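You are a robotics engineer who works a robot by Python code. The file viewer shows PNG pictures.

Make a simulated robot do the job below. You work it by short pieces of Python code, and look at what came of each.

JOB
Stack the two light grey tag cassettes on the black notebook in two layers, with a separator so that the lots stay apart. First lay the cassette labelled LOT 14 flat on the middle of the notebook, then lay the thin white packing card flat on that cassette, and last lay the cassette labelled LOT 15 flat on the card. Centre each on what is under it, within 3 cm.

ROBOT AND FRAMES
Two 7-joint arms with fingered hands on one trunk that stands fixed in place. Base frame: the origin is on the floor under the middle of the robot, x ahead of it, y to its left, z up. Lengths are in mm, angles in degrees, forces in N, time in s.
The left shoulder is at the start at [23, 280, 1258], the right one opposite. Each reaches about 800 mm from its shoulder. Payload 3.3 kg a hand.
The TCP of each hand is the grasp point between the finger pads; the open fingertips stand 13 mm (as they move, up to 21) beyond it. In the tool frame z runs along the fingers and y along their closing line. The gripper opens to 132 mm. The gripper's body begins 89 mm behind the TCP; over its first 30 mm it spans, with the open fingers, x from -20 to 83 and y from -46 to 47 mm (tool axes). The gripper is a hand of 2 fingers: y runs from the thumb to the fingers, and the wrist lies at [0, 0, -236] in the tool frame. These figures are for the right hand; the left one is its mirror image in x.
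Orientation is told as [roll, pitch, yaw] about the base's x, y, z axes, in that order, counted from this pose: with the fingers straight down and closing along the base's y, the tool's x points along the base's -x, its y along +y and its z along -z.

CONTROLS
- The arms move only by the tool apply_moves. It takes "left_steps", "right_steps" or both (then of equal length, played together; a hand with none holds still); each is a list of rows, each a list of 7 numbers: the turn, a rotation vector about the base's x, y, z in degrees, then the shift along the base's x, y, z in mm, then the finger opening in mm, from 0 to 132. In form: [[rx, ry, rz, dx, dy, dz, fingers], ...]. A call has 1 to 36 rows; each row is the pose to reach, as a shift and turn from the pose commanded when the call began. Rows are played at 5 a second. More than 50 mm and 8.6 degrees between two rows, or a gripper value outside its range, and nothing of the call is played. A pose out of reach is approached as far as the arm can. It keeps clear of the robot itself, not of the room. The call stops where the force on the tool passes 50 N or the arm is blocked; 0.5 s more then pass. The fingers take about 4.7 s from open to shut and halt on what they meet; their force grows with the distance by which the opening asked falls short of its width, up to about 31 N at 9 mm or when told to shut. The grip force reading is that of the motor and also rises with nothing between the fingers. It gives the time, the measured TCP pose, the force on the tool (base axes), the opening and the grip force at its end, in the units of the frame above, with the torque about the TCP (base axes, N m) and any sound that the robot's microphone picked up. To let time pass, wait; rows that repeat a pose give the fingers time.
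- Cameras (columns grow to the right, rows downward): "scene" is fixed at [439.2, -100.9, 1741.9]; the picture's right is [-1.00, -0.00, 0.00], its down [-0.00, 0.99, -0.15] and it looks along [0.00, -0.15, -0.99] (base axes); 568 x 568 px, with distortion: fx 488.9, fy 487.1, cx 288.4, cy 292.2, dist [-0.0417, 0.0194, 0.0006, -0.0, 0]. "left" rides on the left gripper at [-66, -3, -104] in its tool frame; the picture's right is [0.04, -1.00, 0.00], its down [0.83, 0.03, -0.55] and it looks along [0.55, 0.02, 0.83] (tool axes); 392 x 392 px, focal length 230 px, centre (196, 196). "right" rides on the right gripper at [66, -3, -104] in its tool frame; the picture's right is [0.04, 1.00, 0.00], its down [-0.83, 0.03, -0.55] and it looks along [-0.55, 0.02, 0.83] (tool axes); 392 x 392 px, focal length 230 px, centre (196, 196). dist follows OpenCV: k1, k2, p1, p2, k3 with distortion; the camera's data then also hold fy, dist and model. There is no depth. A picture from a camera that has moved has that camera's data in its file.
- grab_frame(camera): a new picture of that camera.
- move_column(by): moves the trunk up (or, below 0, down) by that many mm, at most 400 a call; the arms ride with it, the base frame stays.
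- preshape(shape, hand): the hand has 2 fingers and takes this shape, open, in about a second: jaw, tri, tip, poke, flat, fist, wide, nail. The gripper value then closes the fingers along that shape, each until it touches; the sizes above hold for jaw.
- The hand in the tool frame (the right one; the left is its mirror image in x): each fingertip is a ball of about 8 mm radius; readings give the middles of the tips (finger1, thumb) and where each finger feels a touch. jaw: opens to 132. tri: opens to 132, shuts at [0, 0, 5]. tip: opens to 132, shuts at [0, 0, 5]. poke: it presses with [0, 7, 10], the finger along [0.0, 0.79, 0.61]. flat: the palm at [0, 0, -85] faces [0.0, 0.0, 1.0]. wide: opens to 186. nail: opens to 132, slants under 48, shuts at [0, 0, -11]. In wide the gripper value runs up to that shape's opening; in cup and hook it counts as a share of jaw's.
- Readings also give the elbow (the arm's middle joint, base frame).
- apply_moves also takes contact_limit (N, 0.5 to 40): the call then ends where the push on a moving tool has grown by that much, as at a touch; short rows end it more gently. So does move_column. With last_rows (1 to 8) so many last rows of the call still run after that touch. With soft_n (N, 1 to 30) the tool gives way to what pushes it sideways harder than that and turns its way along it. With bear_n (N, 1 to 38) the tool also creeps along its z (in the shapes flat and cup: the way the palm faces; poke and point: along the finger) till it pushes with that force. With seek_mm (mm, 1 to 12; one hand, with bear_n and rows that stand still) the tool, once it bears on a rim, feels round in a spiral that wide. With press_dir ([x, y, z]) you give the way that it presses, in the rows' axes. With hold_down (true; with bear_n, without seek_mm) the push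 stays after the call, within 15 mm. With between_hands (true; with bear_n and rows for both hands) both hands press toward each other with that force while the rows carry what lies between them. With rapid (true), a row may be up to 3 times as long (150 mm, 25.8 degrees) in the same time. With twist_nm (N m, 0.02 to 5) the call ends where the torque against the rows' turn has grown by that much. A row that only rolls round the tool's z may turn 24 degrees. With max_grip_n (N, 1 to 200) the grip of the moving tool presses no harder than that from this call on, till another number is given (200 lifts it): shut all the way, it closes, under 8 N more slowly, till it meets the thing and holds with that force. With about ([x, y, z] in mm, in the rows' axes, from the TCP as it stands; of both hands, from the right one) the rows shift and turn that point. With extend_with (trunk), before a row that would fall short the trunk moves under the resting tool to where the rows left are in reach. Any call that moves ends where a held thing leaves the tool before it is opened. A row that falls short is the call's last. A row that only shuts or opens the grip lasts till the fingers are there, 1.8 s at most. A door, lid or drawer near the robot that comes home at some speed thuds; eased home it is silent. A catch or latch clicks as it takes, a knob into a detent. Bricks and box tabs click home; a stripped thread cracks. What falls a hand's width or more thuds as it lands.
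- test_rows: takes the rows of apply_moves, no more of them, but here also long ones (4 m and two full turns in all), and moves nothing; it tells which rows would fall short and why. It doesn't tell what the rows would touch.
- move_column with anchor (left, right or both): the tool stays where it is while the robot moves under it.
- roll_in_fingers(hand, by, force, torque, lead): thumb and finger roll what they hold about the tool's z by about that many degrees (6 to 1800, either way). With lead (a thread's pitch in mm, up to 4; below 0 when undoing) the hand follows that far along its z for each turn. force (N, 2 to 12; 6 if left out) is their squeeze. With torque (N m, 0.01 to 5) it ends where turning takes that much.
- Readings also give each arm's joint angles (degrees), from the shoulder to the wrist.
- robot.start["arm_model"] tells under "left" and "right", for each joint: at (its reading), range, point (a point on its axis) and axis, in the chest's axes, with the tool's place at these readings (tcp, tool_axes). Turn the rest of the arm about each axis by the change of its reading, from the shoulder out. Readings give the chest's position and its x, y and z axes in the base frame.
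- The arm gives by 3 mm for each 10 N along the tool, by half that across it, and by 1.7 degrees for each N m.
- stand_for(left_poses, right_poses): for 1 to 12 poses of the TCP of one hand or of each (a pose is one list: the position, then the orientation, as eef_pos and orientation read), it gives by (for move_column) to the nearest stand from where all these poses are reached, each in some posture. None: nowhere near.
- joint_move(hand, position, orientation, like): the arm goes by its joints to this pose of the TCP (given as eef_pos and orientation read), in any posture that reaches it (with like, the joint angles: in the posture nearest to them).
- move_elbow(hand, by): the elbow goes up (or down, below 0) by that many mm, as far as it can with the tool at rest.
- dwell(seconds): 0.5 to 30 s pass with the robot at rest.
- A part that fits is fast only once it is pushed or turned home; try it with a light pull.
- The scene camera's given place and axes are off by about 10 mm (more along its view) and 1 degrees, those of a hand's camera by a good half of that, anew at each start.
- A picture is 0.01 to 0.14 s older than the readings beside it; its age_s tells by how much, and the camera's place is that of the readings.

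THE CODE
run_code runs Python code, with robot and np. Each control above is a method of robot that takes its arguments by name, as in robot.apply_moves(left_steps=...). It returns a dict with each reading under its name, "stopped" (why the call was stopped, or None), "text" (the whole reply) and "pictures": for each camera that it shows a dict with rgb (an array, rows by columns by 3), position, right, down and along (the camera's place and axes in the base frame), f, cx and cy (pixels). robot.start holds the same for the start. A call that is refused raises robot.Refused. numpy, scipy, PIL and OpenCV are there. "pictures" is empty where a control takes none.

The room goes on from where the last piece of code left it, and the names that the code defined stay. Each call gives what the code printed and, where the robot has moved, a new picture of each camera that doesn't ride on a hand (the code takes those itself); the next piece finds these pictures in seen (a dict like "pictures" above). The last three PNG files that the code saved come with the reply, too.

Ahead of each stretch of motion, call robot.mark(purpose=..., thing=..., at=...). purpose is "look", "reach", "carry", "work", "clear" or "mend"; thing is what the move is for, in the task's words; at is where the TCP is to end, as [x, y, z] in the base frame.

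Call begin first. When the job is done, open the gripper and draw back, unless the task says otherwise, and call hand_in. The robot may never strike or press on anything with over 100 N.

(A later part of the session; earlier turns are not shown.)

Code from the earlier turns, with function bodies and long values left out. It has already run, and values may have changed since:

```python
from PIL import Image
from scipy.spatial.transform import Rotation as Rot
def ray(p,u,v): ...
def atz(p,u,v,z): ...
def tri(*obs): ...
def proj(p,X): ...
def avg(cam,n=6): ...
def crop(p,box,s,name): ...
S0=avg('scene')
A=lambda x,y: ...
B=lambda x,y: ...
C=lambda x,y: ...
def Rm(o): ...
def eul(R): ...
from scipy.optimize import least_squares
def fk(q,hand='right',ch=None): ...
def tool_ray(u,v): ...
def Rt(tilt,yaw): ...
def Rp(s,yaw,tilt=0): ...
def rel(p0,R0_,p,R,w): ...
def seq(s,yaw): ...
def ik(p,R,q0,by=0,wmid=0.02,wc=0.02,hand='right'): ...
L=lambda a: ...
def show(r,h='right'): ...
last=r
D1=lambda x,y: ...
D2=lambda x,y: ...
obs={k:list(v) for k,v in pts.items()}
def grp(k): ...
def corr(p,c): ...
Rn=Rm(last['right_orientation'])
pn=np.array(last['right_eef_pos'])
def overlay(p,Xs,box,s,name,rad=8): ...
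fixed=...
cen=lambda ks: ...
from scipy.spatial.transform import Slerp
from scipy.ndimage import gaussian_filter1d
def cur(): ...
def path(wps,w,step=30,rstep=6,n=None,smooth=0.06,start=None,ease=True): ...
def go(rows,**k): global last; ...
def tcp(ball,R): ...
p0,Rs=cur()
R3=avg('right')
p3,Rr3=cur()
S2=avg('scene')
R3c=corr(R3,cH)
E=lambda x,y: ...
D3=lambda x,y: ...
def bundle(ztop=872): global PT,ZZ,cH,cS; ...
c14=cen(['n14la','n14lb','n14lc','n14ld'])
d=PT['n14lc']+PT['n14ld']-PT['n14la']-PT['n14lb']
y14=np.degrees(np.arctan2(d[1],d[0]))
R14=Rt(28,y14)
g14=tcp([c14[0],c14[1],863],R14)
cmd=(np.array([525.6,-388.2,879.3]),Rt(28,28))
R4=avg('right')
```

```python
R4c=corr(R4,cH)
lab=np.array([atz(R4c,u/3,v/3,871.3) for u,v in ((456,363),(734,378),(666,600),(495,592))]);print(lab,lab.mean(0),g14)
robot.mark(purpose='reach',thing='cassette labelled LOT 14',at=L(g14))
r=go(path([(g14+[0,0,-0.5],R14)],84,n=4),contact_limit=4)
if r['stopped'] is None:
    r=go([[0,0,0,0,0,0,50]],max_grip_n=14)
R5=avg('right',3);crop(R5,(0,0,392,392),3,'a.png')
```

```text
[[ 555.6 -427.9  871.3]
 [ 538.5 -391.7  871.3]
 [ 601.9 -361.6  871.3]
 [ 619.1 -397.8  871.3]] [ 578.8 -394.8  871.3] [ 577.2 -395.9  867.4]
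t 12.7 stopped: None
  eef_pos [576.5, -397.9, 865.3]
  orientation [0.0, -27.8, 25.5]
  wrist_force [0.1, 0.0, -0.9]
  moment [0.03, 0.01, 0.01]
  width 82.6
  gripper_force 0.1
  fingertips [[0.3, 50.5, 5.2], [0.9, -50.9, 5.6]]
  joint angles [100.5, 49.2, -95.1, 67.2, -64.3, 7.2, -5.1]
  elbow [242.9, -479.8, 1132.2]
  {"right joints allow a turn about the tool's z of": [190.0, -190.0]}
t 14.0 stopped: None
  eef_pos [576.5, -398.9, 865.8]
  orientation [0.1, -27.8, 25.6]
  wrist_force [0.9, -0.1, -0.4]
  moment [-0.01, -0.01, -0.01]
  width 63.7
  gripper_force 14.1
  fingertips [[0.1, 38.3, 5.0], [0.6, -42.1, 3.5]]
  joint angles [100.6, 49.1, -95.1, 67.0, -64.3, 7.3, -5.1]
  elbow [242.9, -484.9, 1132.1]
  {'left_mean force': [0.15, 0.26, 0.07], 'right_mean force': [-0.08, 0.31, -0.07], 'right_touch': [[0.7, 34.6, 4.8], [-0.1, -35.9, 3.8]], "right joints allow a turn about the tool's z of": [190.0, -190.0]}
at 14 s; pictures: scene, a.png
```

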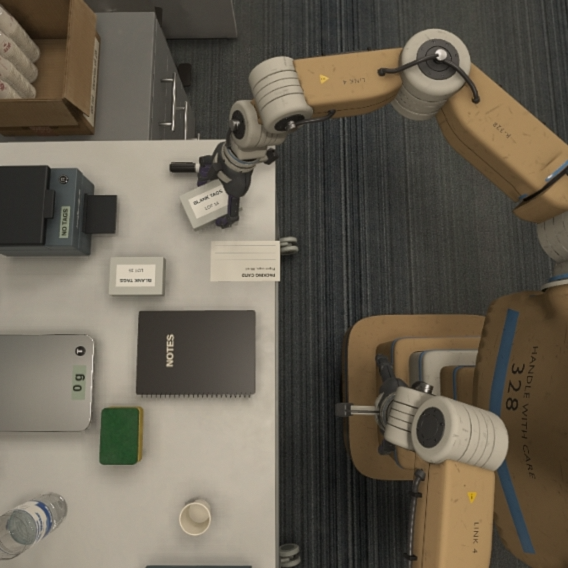

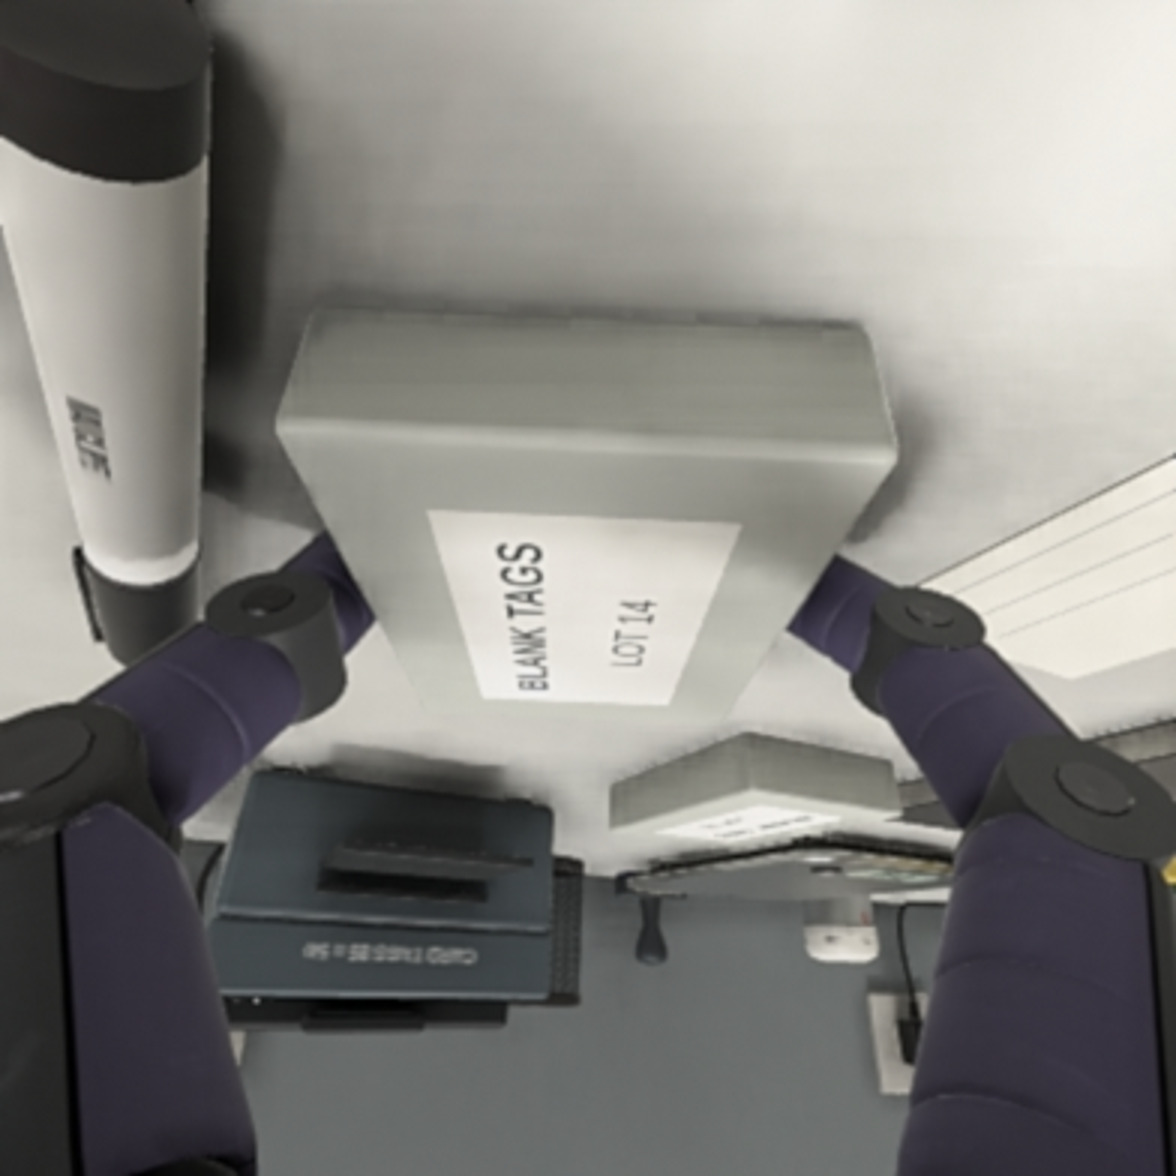

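```python
R5c=corr(R5,cH)
lab=np.array([atz(R5c,u/3,v/3,871.3) for u,v in ((428,509),(743,523),(668,704),(482,697))]);print(lab,lab.mean(0))
pg,Rg=cur();off=Rg.T@(lab.mean(0)-pg);print(off)
Rnb=Rot.from_euler('z',0.6-25.5,degrees=True).as_matrix()@Rg
put14=np.array([599.7,-123.6,871.3+10.4])-Rnb@off;print(put14)
robot.mark(purpose='carry',thing='cassette labelled LOT 14',at=L(put14))
rows=path([(pg+[0,0,48],Rg),(put14+[0,-4,42],Rnb),(put14+[0,0,12],Rnb)],50,n=15,smooth=0.06)
print(np.array(rows));t=robot.test_rows(right_steps=rows)['text'];print(t)
if 'every row' in t:
    go(rows)
    R6=avg('right',3);crop(R6,(0,0,392,392),3,'a.png')
```

```text
[[ 560.3 -429.5  871.3]
 [ 542.5 -392.7  871.3]
 [ 607.3 -361.9  871.3]
 [ 625.7 -398.8  871.3]] [ 584.  -395.7  871.3]
[-9.7 -0.4 -1.1]
[ 591.6 -123.3  876.2]
[[ -0.   -0.   -0.    0.    0.4  11.7  50. ]
 [ -0.   -0.   -0.2   0.1   2.1  26.9  50. ]
 [  0.   -0.   -0.9   0.5   9.3  40.7  50. ]
 [ -0.    0.   -2.5   1.5  27.3  47.4  50. ]
 [  0.   -0.   -4.9   3.   53.1  48.8  50. ]
 [  0.   -0.   -7.5   4.6  81.9  49.3  50. ]
 [ -0.   -0.  -10.3   6.2 111.8  49.8  50. ]
 [ -0.   -0.  -13.    7.9 142.1  50.3  50. ]
 [  0.   -0.  -15.8   9.6 172.   50.8  50. ]
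 [  0.    0.  -18.4  11.2 200.8  51.3  50. ]
 [ -0.   -0.  -20.9  12.7 227.6  51.5  50. ]
 [  0.    0.  -22.9  13.9 250.3  50.1  50. ]
 [ -0.    0.  -24.2  14.7 265.1  43.3  50. ]
 [ -0.    0.  -24.7  15.  272.2  32.2  50. ]
 [ -0.    0.  -24.9  15.1 275.6  22.4  50. ]]
every row is in reach
right fingertips at the last pose, as now bent (base frame): [[594.0, -83.0, 884.0], [594.0, -164.0, 885.0]]
t 17.9 stopped: None
  eef_pos [592.1, -122.0, 890.3]
  orientation [-0.2, -27.9, 1.0]
  wrist_force [0.1, -0.4, -0.8]
  moment [-0.04, -0.03, 0.02]
  width 63.7
  gripper_force 14.4
  fingertips [[0.4, 38.2, 6.1], [-0.2, -42.1, 5.0]]
  joint angles [106.2, 5.0, -100.5, 62.9, -72.5, -8.1, 57.1]
  elbow [318.2, -277.3, 1167.5]
  {'right_touch': [[0.3, 32.8, 5.4], [-0.1, -37.1, 5.2]], "right joints allow a turn about the tool's z of": [120.0, -250.0]}
at 18 s; pictures: scene, a.png
```

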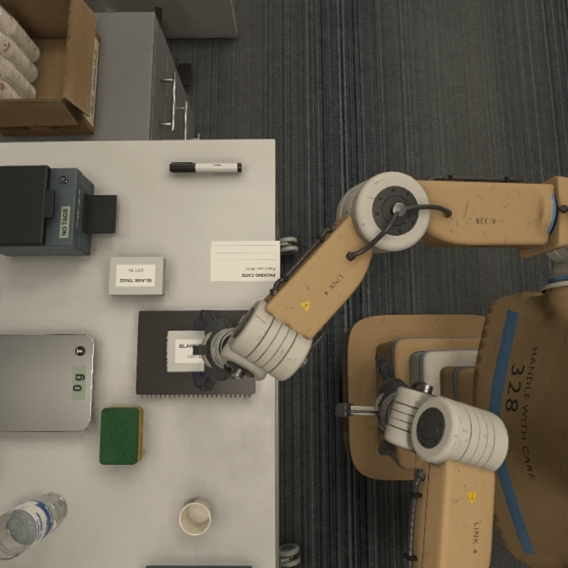

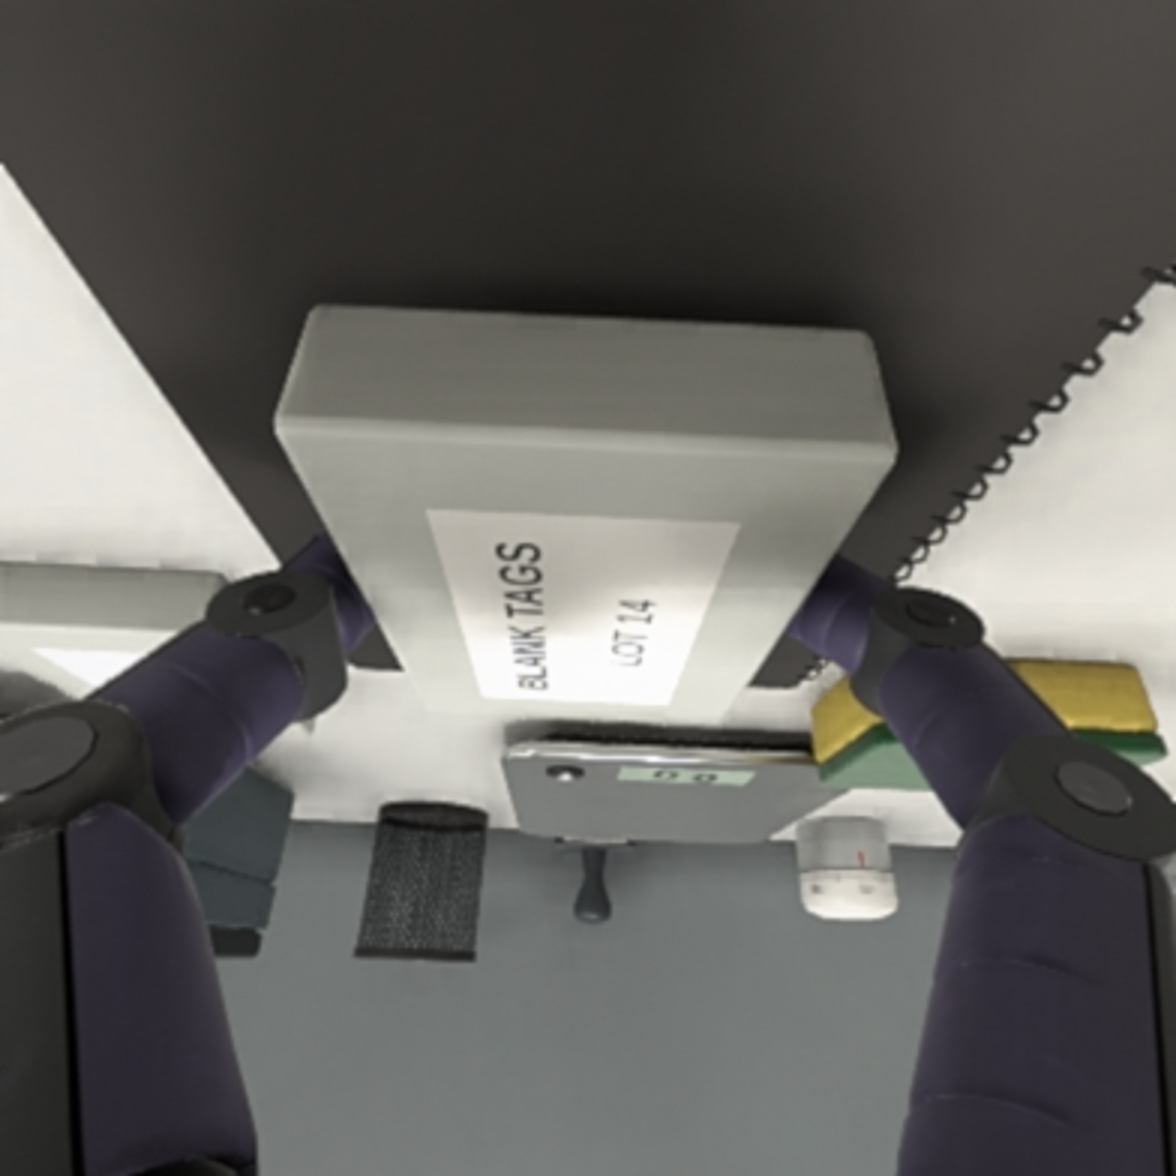

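```python
Sc=corr(S0,cS)
print(atz(Sc,167.5,331,896),atz(Sc,166.5,371.5,896))
r=go([[0,0,0,0.3*i,-0.2*i,-dz,50] for i,dz in enumerate((4,8,11,13,15,17,19),1)],contact_limit=3)
R6=avg('right',3);crop(R6,(0,0,392,392),2,'a.png')
```

```text
[ 643.  -158.8  896. ] [642.3 -90.4 896. ]
t 19.5 stopped: stopped in row 5 (right hand): the force on the tool changed by as much as was asked; the commanded pose now lies on the row's line, as far along as the tool got
  eef_pos [591.8, -122.0, 878.8]
  orientation [-0.2, -27.9, 1.0]
  wrist_force [0.0, 0.5, 0.1]
  moment [-0.02, -0.03, 0.04]
  width 63.7
  gripper_force 13.9
  fingertips [[0.4, 38.2, 6.1], [-0.2, -42.1, 5.0]]
  joint angles [104.9, 5.3, -100.8, 63.1, -71.5, -9.1, 57.0]
  elbow [314.9, -279.6, 1159.4]
  {'right_touch': [[-0.1, 32.7, 5.6], [-0.7, -36.7, 5.6]], "right joints allow a turn about the tool's z of": [130.0, -250.0], 'stopped in row 5 (right hand)': "the force on the tool changed by as much as was asked; the commanded pose now lies on the row's line, as far along as the tool got"}
at 20 s; pictures: scene, a.png
```

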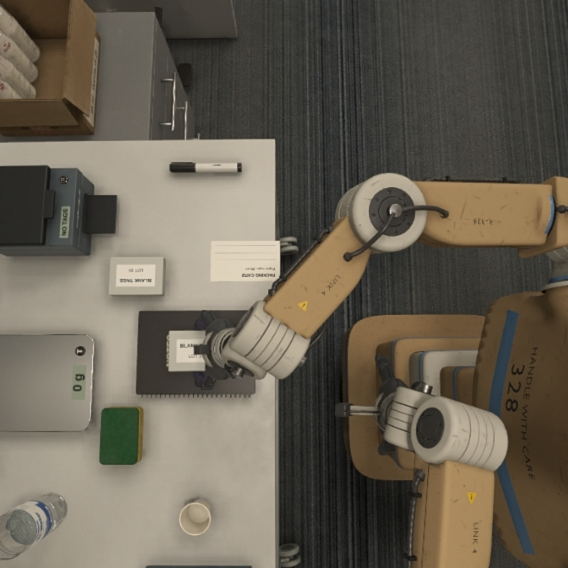

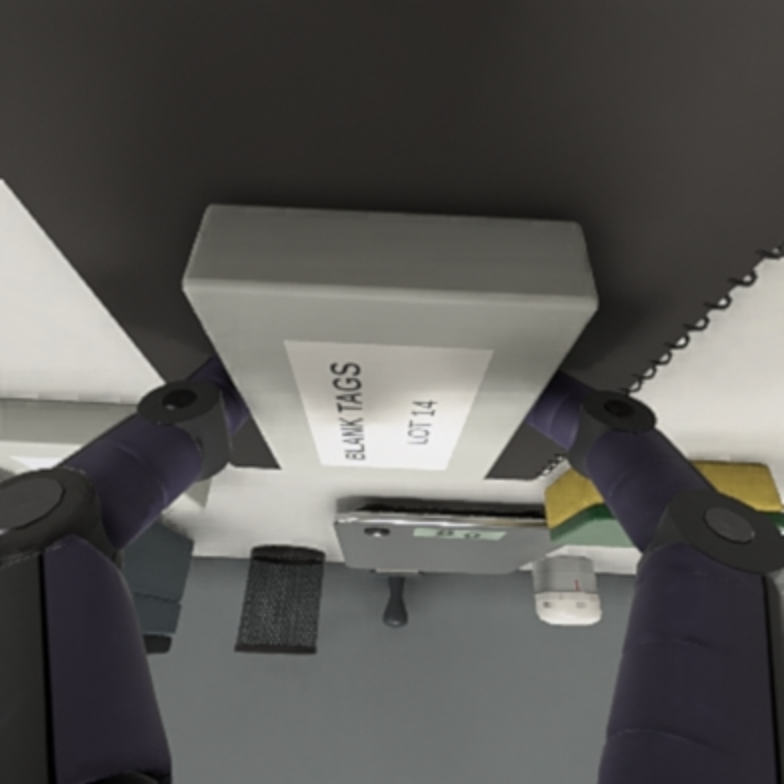

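```python
def show(r,h='right'):
    print('t',r['time'],'stopped:',r['stopped'])
    print('  '+'; '.join(f"{k} {r.get(h+'_'+k)}" for k in ('eef_pos','orientation','wrist_force','mean force','moment','width','gripper_force','fingertips','touch','joint angles','elbow') if h+'_'+k in r))
    x={k:v for k,v in r.items() if k not in robot.start and not k.startswith(('left','right','stopped'))}
    if x: print(' ',x)
pp,Rq=cur()
robot.mark(purpose='clear',thing='cassette labelled LOT 14',at=L(pp+[-3,0,30]))
go([[0,0,0,0,0,0,82],[0,0,0,0,0,8,82],[0,0,0,-1,0,20,82],[0,0,0,-3,0,30,82]])
Rsl=Rt(35,0);gs=tcp([537,-290.5,851.5+8],Rsl)
robot.mark(purpose='reach',thing='thin white packing card',at=L(gs))
pp,Rq=cur()
go(path([(pp+[-15,-60,8],Rt(30,0)),(gs+[3,12,42],Rsl),(gs+[0,0,16],Rsl)],26,n=10))
R7=avg('right');crop(R7,(0,0,392,392),3,'a.png')
S3=avg('scene');crop(S3,(125,230,295,410),7,'b.png')
```

```text
t 21.3 stopped: None
  eef_pos [590.6, -122.1, 906.9]; orientation [-0.2, -28.0, 1.1]; wrist_force [-0.7, 0.6, 0.9]; moment [-0.02, 0.01, 0.01]; width 83.2; gripper_force 0.1; fingertips [[0.4, 49.9, 4.5], [0.3, -49.9, 5.3]]; joint angles [107.9, 5.3, -99.0, 63.3, -74.6, -7.4, 57.2]; elbow [312.2, -277.3, 1175.2]
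t 24.3 stopped: None
  eef_pos [532.9, -292.2, 879.0]; orientation [0.4, -34.5, -0.5]; wrist_force [0.2, -0.7, 0.9]; moment [-0.03, 0.0, 0.03]; width 25.5; gripper_force 0.0; fingertips [[0.0, 20.0, 5.1], [-0.9, -20.9, 5.1]]; joint angles [110.3, 43.3, -106.5, 106.7, -65.6, -20.3, 61.2]; elbow [254.1, -461.9, 1167.0]
at 24 s; pictures: scene, a.png, b.png
```

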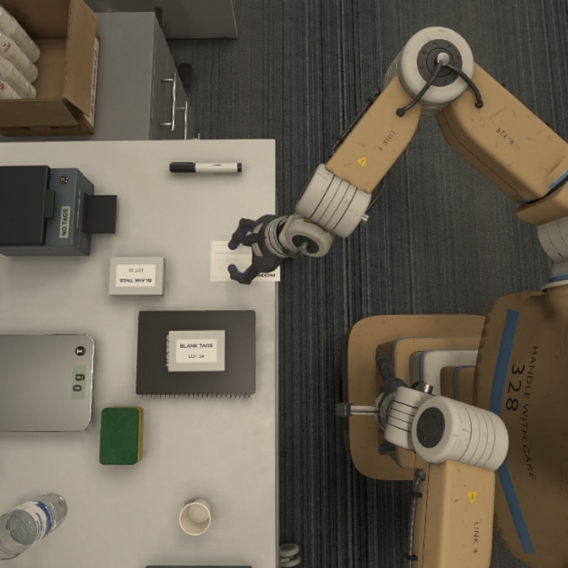

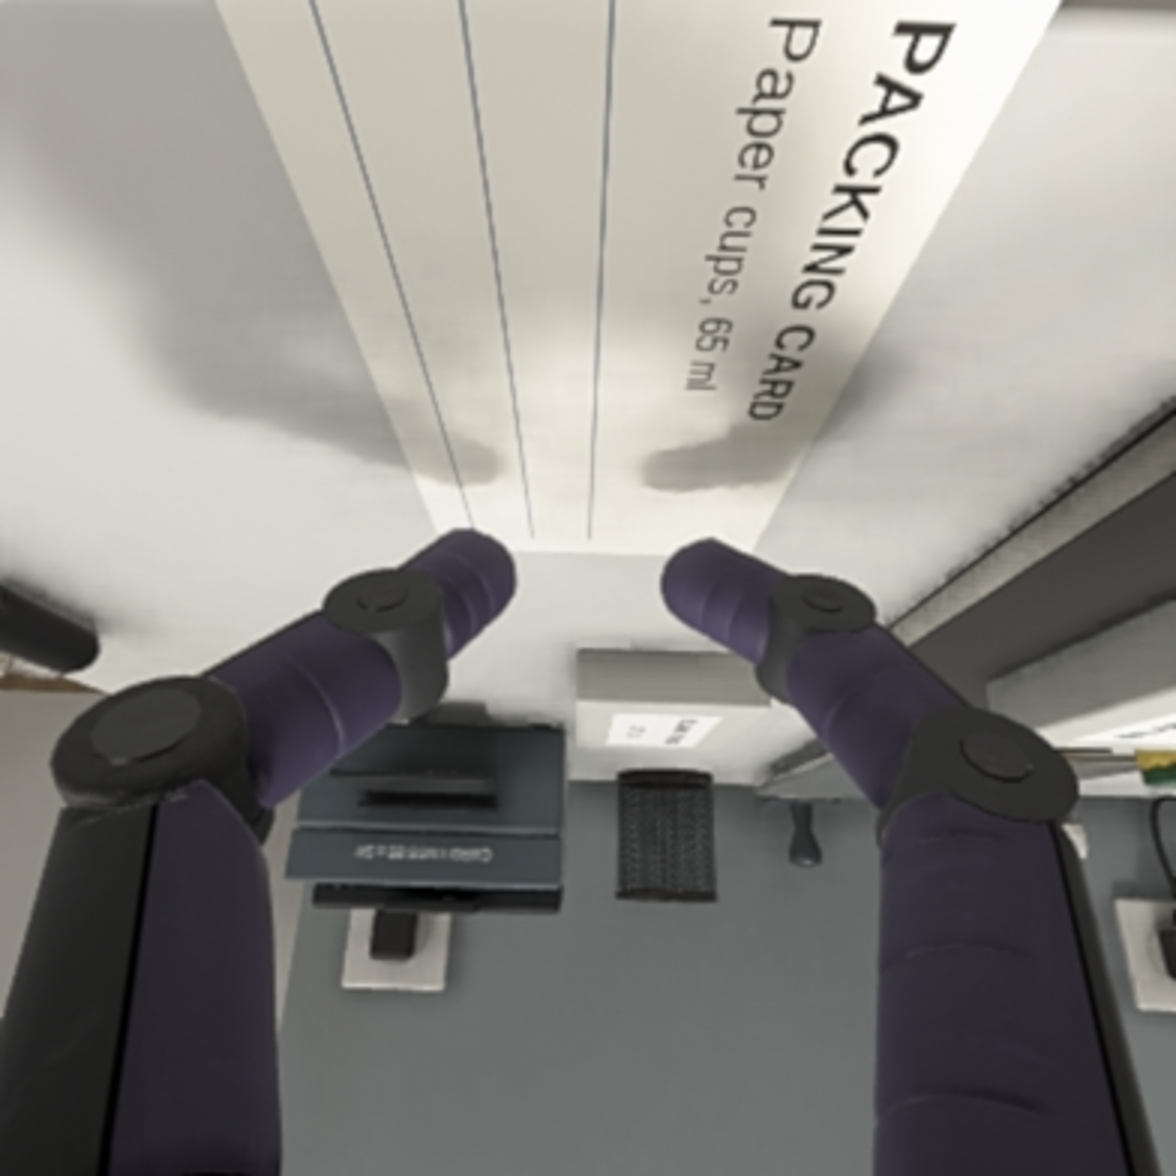

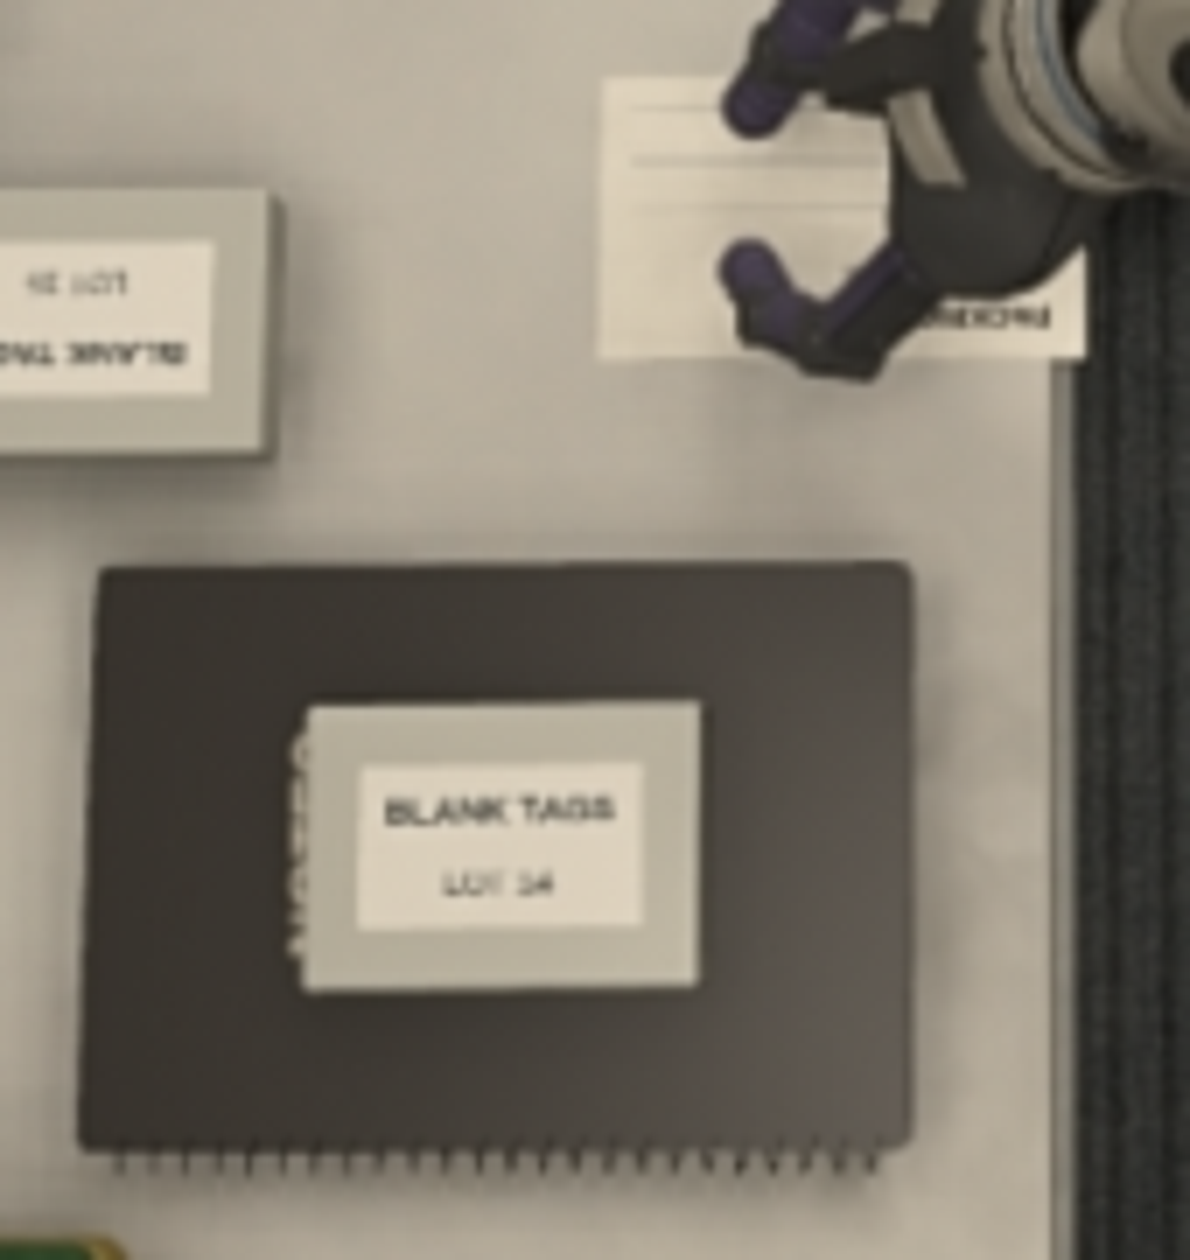

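```python
k14=np.array([atz(Sc,125+x/7,230+y/7,883.5) for x,y in ((308,707),(701,700),(700,986),(301,993))]);print(k14,k14.mean(0))
p7,Rr7=cur()
r=go([[0,0,0,0,0,-dz,26] for dz in (5,9,12,14,16,18,20,22)],contact_limit=2.5)
if r['stopped']:
    pp,Rq=cur();print('tips',[pp+Rq@np.array(t) for t in last['right_fingertips']])
    robot.mark(purpose='work',thing='thin white packing card',at=L(pp+[-28,0,0]))
    go([[0,0,0,-dx,0,0,26] for dx in (0,2,6,10,14,18,22,26,28)],bear_n=4,press_dir=[0,0,-1])
    pp,Rq=cur();print('tips',[pp+Rq@np.array(t) for t in last['right_fingertips']],[pp+Rq@np.array(t) for t in last.get('right_touch',[]) if t])
R8=avg('right',3);crop(R8,(0,0,392,392),2,'a.png')
S4=avg('scene');crop(S4,(200,210,330,310),8,'b.png')
```

```text
[[ 643.5 -159.6  883.5]
 [ 546.3 -161.6  883.5]
 [ 545.3  -91.6  883.5]
 [ 642.8  -89.6  883.5]] [ 594.5 -125.6  883.5]
t 26.2 stopped: stopped in row 7 (right hand): the force on the tool changed by as much as was asked; the commanded pose now lies on the row's line, as far along as the tool got
  eef_pos [532.8, -290.8, 866.5]; orientation [0.4, -34.5, -0.5]; wrist_force [0.0, -0.3, 0.0]; moment [0.0, 0.01, 0.0]; width 25.5; gripper_force 0.0; fingertips [[0.3, 20.4, 4.8], [-0.9, -20.9, 5.1]]; joint angles [108.2, 43.4, -106.9, 106.5, -63.9, -22.2, 60.5]; elbow [258.1, -459.5, 1158.9]
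tips [array([ 535.4, -270.4,  862.5]), array([ 536.3, -311.7,  862.7])]
t 28.5 stopped: None
  eef_pos [506.3, -290.3, 864.1]; orientation [0.2, -34.9, -0.3]; wrist_force [1.2, -0.1, 3.6]; moment [-0.1, -0.03, 0.0]; width 25.9; gripper_force 0.0; fingertips [[0.3, 20.4, 4.8], [-0.9, -20.9, 5.1]]; touch [[5.0, 19.8, 14.5], [5.0, -24.5, 13.5]]; joint angles [108.7, 45.8, -106.6, 114.5, -66.8, -25.0, 65.6]; elbow [244.7, -472.9, 1156.8]
tips [array([ 508.9, -269.9,  860.1]), array([ 509.9, -311.2,  860.4])] [array([ 510.6, -270.5,  849.4]), array([ 509.8, -314.8,  850.1])]
at 29 s; pictures: scene, a.png, b.png
```

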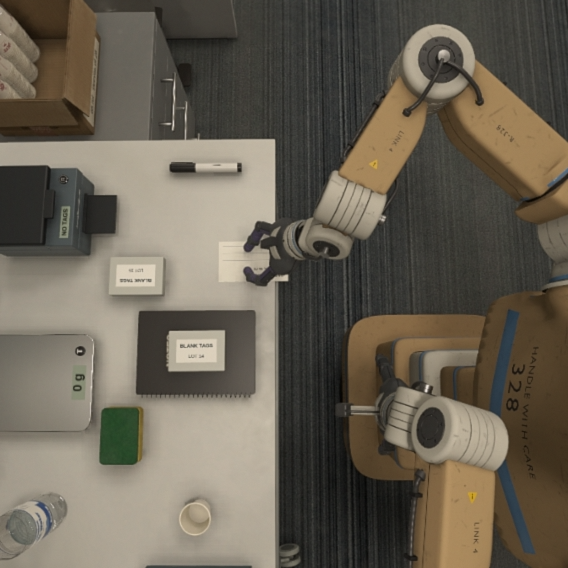

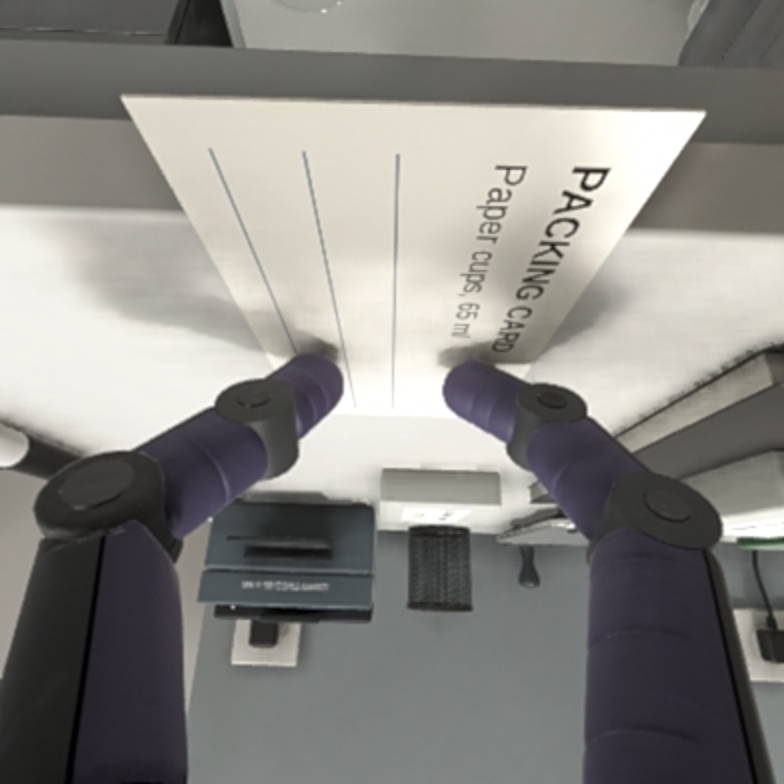

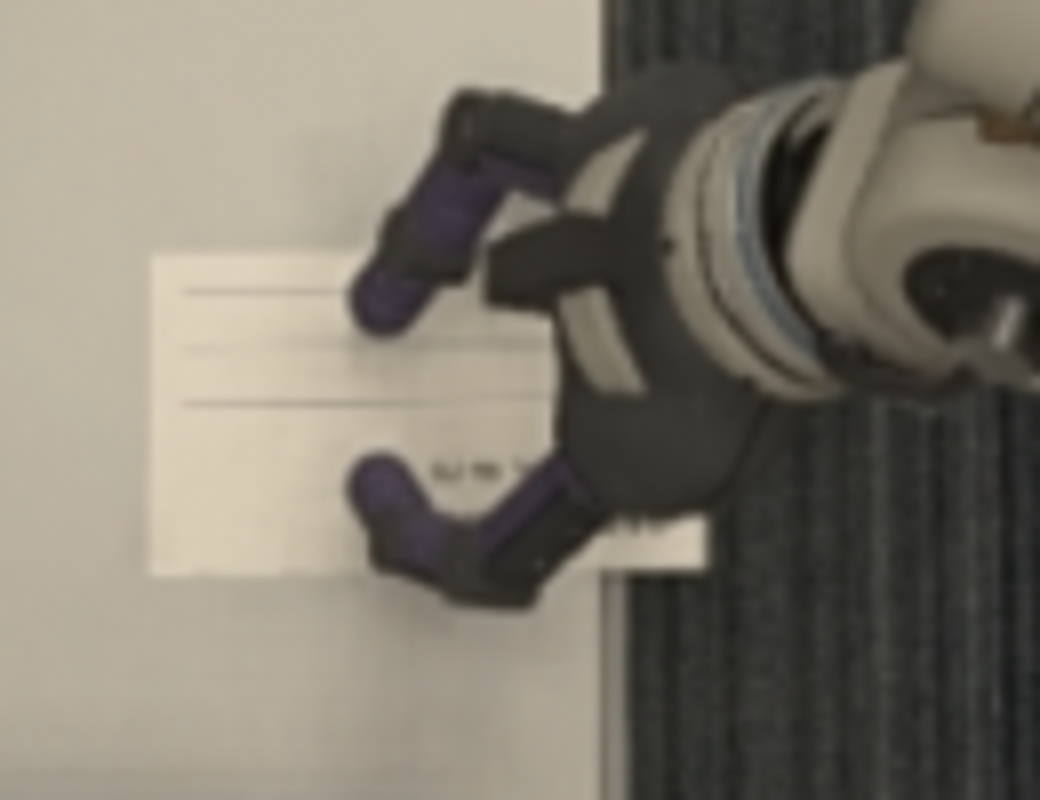

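```python
pp,Rq=cur()
robot.mark(purpose='work',thing='thin white packing card',at=L(pp+[-9,0,0]))
go([[0,0,0,-dx,0,0,26] for dx in (3,6.5,9)],bear_n=4,press_dir=[0,0,-1])
R8=avg('right',3);crop(R8,(0,0,392,392),3,'a.png')
S4=avg('scene');crop(S4,(200,210,330,310),8,'b.png')
R7c=corr(R7,cH)
def intool(pc,p,R,u,v,x):
    o,d=ray(pc,u,v);o=R.T@(o-p);d=R.T@d;return o+d*(x-o[0])/d[0]
for n,(u,v,x) in {'tip':(704,583,0),'dip':(824,600,9),'dip_out':(876,612,9),'pip':(992,757,11),'pip_out':(1078,778,11),'ttip':(472,572,0),'tdip':(381,597,10),'tdip_out':(322,605,10),'tpip':(150,730,13),'tpip_out':(52,760,12),'tprox_out':(0,1020,3),'prox_out':(1150,1176,3)}.items():
    print(n,intool(R7c,p7,Rr7,u/3,v/3,x))
```

```text
t 29.7 stopped: None
  eef_pos [497.8, -291.8, 865.0]; orientation [0.2, -35.0, -0.3]; wrist_force [0.7, -0.4, 5.2]; moment [-0.15, -0.05, 0.01]; width 25.6; gripper_force 0.0; fingertips [[0.3, 20.4, 4.8], [0.1, -22.2, 4.6]]; touch [None, [5.0, -24.8, 14.1]]; joint angles [108.9, 46.5, -106.5, 117.0, -67.9, -25.7, 67.6]; elbow [245.4, -472.5, 1159.0]
tip [ 0.  19.3  0.8]
dip [  9.   33.4 -16.2]
dip_out [  9.   40.1 -18.6]
pip [ 11.   42.3 -47.4]
pip_out [ 11.   50.1 -49.8]
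ttip [  0.  -20.7   0.9]
tdip [ 10.  -29.  -21.8]
tdip_out [ 10.  -36.1 -24.3]
tpip [ 13.  -43.7 -50.6]
tpip_out [ 12.  -51.5 -54. ]
tprox_out [  3.  -46.7 -72.9]
prox_out [  3.   41.4 -80.1]
at 30 s; pictures: scene, a.png, b.png
```

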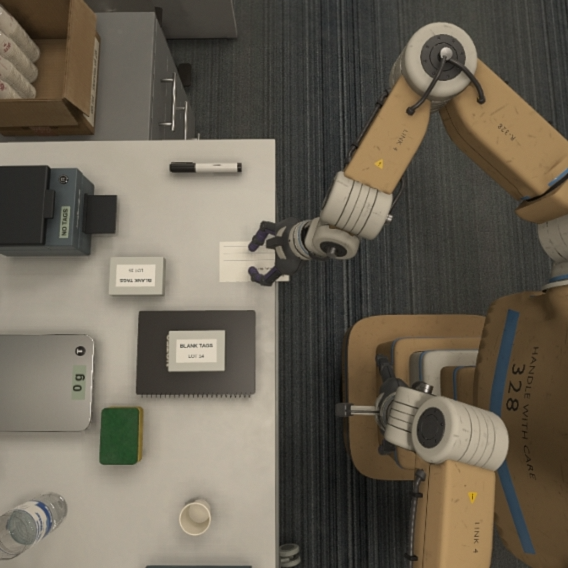

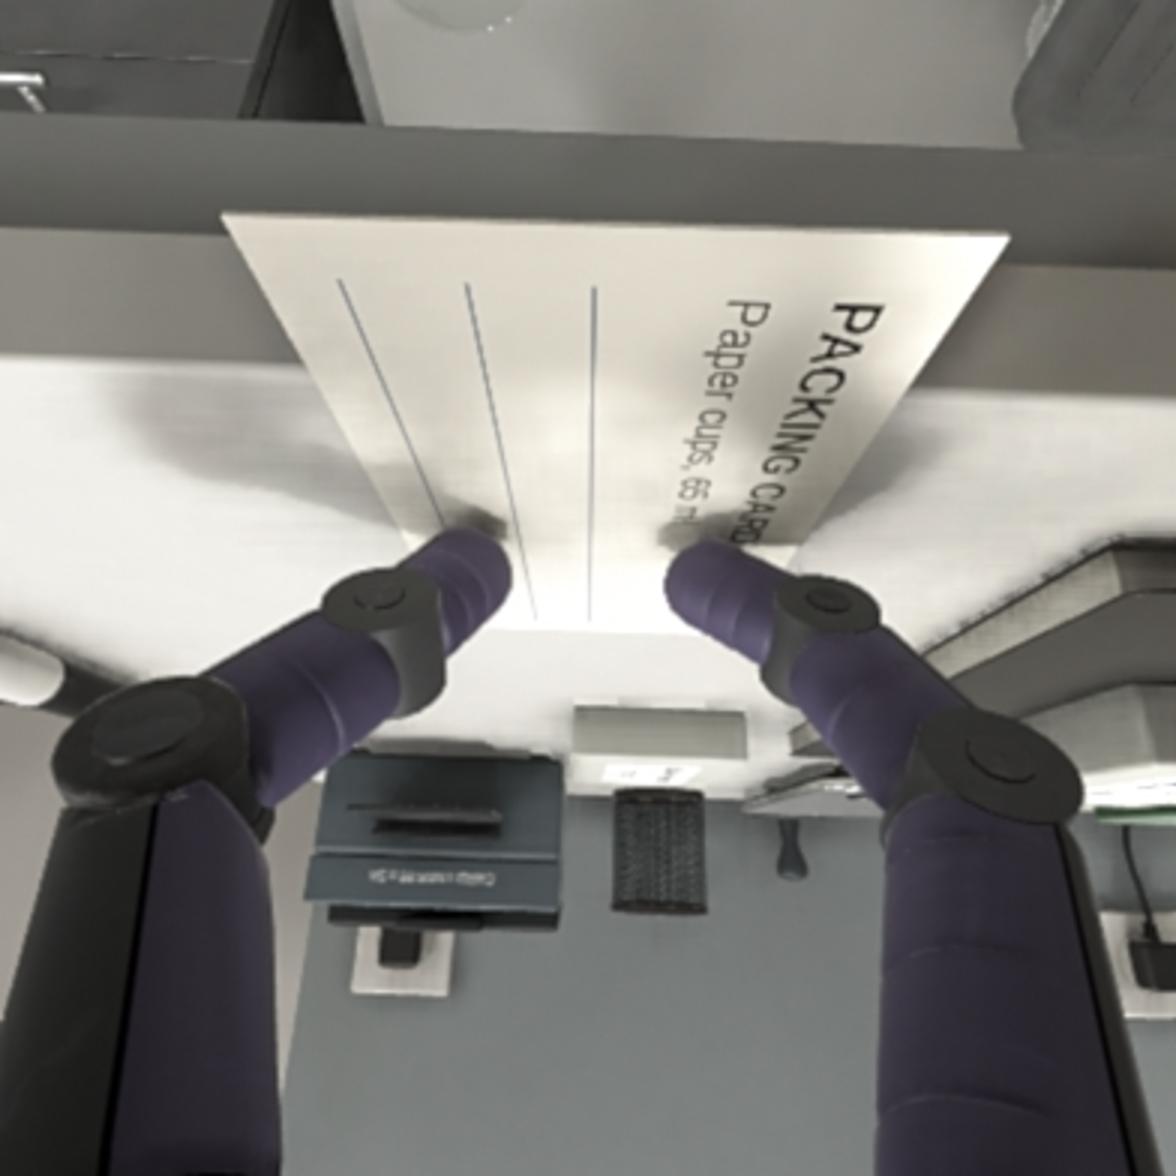

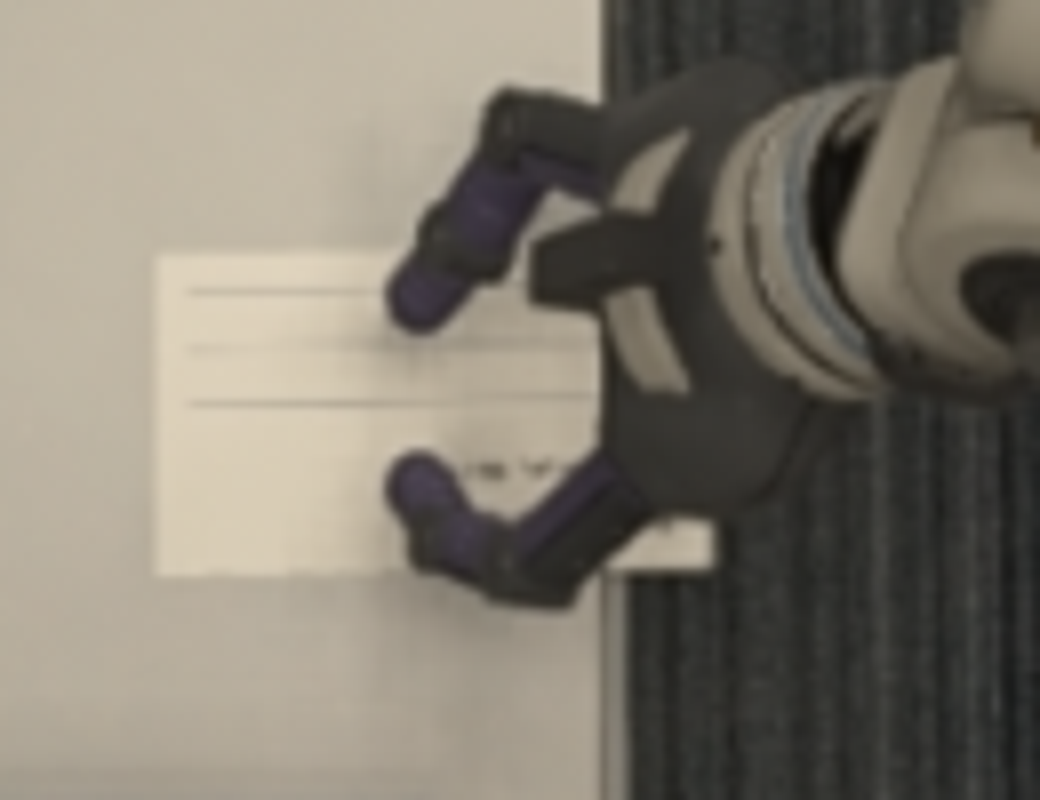

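```python
R8c=corr(R8,cH)
print([atz(R8c,u/3,v/3,850.3) for u,v in ((221,213),(1011,236),(303,366),(912,389))])
kc=np.array([atz(Sc,200+x/8,210+y/8,850.5) for x,y in ((158,254),(155,578),(714,568))]);print(kc)
def hand_sph(w):
    a=w/2
    S=[]
    for ch in ([(0,-8.5-a,5,9),(0,-20-.7*a,-19,9),(0,-39-.38*a,-48,11),(0,-33,-92,13)],[(0,8.5+a,5,9),(0,23+.8*a,-15,9),(0,37+.4*a,-46,10),(0,30,-92,13)]):
        ch=np.array(ch,float)
        for i in range(3):
            for t in np.linspace(0,1,5,endpoint=False): S.append(ch[i]*(1-t)+ch[i+1]*t)
    for z in (-105,-125):
        for y in (-25,0,25): S.append([0,y,z,22])
    for x in (40,55,68): S.append([x,-3,-104,17])
    for z in (-150,-180,-210,-236): S.append([0,0,z,44])
    return np.array(S)
boxes={'table':([461.5,-530,800],[1100,500,850]),'card':([435,-329,850],[562,-250,851]),'nb':([495,-199,850],[705,-42,862]),'c14':([545.5,-161,862],[643,-90,883.5]),'c15':([660,-295,850],[758,-224,871.5]),'printer':([745,-420,850],[1000,-345,920]),'printer2':([785,-470,850],[1000,-300,980]),'scale':([780,-160,850],[1000,30,875])}
def clear(p,R,w,skip=()):
    S=hand_sph(w);X=p+S[:,:3]@R.T;o={}
    for k,(lo,hi) in boxes.items():
        if k in skip: continue
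        d=np.linalg.norm(X-np.clip(X,lo,hi),axis=1)-S[:,3];o[k]=(round(float(d.min()),1),int(d.argmin()))
    return sorted(o.items(),key=lambda t:t[1][0])[:2]
def check(rows,skip=(),start=None):
    p0,Rs=start or cur()
    for r in rows:
        p=p0+r[3:6];R=Rot.from_rotvec(np.radians(r[:3])).as_matrix()@Rs
        print(p,clear(p,R,r[6],skip))
    if start is None: print(robot.test_rows(right_steps=rows)['text'])
Rpin=Rp(1,25);gp=tcp([446.5,-289,850.3],Rpin)
pp,Rq=cur()
sl=Slerp([0,1],Rot.from_matrix([Rq,Rpin]));M=lambda t:sl(t).as_matrix()
rows=path([(pp+[-2,0,28],M(0.03)),([450,-294,905],M(0.42)),([408,-301,885],M(0.8)),(gp+[-30,-12,0],Rpin)],32,n=19,smooth=0.04)
check(rows)
```

```text
[array([ 437.1, -328.5,  850.3]), array([ 435.6, -253.5,  850.3]), array([ 459.1, -328.6,  850.3]), array([ 458.4, -252.4,  850.3])]
[[ 563.7 -326.9  850.5]
 [ 562.7 -250.9  850.5]
 [ 435.6 -253.4  850.5]]
[ 496.5 -291.8  875.4] [('card', (10.7, 0)), ('table', (11.7, 0))]
[ 494.2 -291.9  886.4] [('card', (20.8, 0)), ('table', (21.8, 0))]
[ 490.1 -292.1  893.3] [('card', (26.3, 0)), ('table', (27.3, 0))]
[ 484.3 -292.4  895.9] [('card', (27.2, 0)), ('table', (28.2, 0))]
[ 477.7 -292.7  897.7] [('card', (27.1, 0)), ('table', (28.1, 0))]
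[ 470.4 -293.   899.6] [('card', (26.9, 0)), ('table', (27.9, 0))]
[ 462.7 -293.4  901.7] [('card', (26.9, 0)), ('table', (27.9, 0))]
[ 454.7 -293.8  903.5] [('card', (26.7, 0)), ('table', (28.1, 0))]
[ 446.7 -294.6  903. ] [('card', (24.3, 0)), ('table', (28.0, 0))]
[ 438.9 -295.8  899.7] [('card', (19.5, 0)), ('table', (27.4, 0))]
[ 431.2 -297.1  896. ] [('card', (14.5, 0)), ('table', (28.8, 0))]
[ 423.7 -298.4  892.5] [('card', (12.0, 0)), ('table', (32.2, 0))]
[ 416.5 -299.6  888.9] [('card', (12.8, 0)), ('table', (36.6, 0))]
[ 410.9 -300.7  884.5] [('card', (14.5, 0)), ('table', (40.2, 0))]
[ 409.3 -301.4  877.2] [('card', (13.8, 0)), ('table', (40.3, 0))]
[ 409.9 -302.   868.7] [('card', (13.5, 0)), ('table', (39.2, 0))]
[ 410.7 -302.5  861.1] [('card', (15.5, 0)), ('table', (37.9, 0))]
[ 411.4 -302.8  854.9] [('card', (18.6, 0)), ('table', (36.8, 0))]
[ 412.  -303.1  850.3] [('card', (21.1, 15)), ('table', (36.0, 0))]
every row is in reach
right fingertips at the last pose, as now bent (base frame): [[415.0, -301.0, 870.0], [415.0, -301.0, 827.0]]
at 30 s; pictures: scene
```

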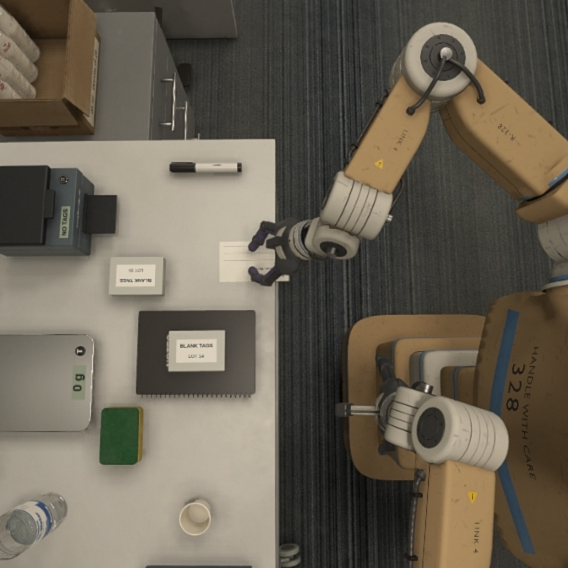

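```python
rows=path([(pp+[-2,0,32],M(0.02)),([450,-296,918],M(0.42)),([402,-306,897],M(0.82)),(gp+[-34,-15,0],Rpin)],32,n=22,smooth=0.04)
t=robot.test_rows(right_steps=rows)['text'];print(t)
if 'every row' in t:
    robot.mark(purpose='reach',thing='thin white packing card',at=L(gp))
    go(rows)
    R9=avg('right',3);crop(R9,(0,0,392,392),3,'a.png')
    S5=avg('scene');crop(S5,(205,205,345,305),8,'b.png')
```

```text
every row is in reach
right fingertips at the last pose, as now bent (base frame): [[411.0, -304.0, 870.0], [411.0, -304.0, 827.0]]
t 34.5 stopped: None
  eef_pos [407.0, -306.0, 848.6]; orientation [89.7, 0.2, -64.6]; wrist_force [-0.4, -0.1, 0.3]; moment [0.03, -0.04, 0.0]; width 31.8; gripper_force 0.2; fingertips [[0.1, 24.1, 5.4], [-0.1, -24.9, 4.8]]; joint angles [49.4, 71.6, -122.8, 118.5, 69.1, 1.9, 49.9]; elbow [105.2, -549.6, 1016.1]
at 34 s; pictures: scene, a.png, b.png
```

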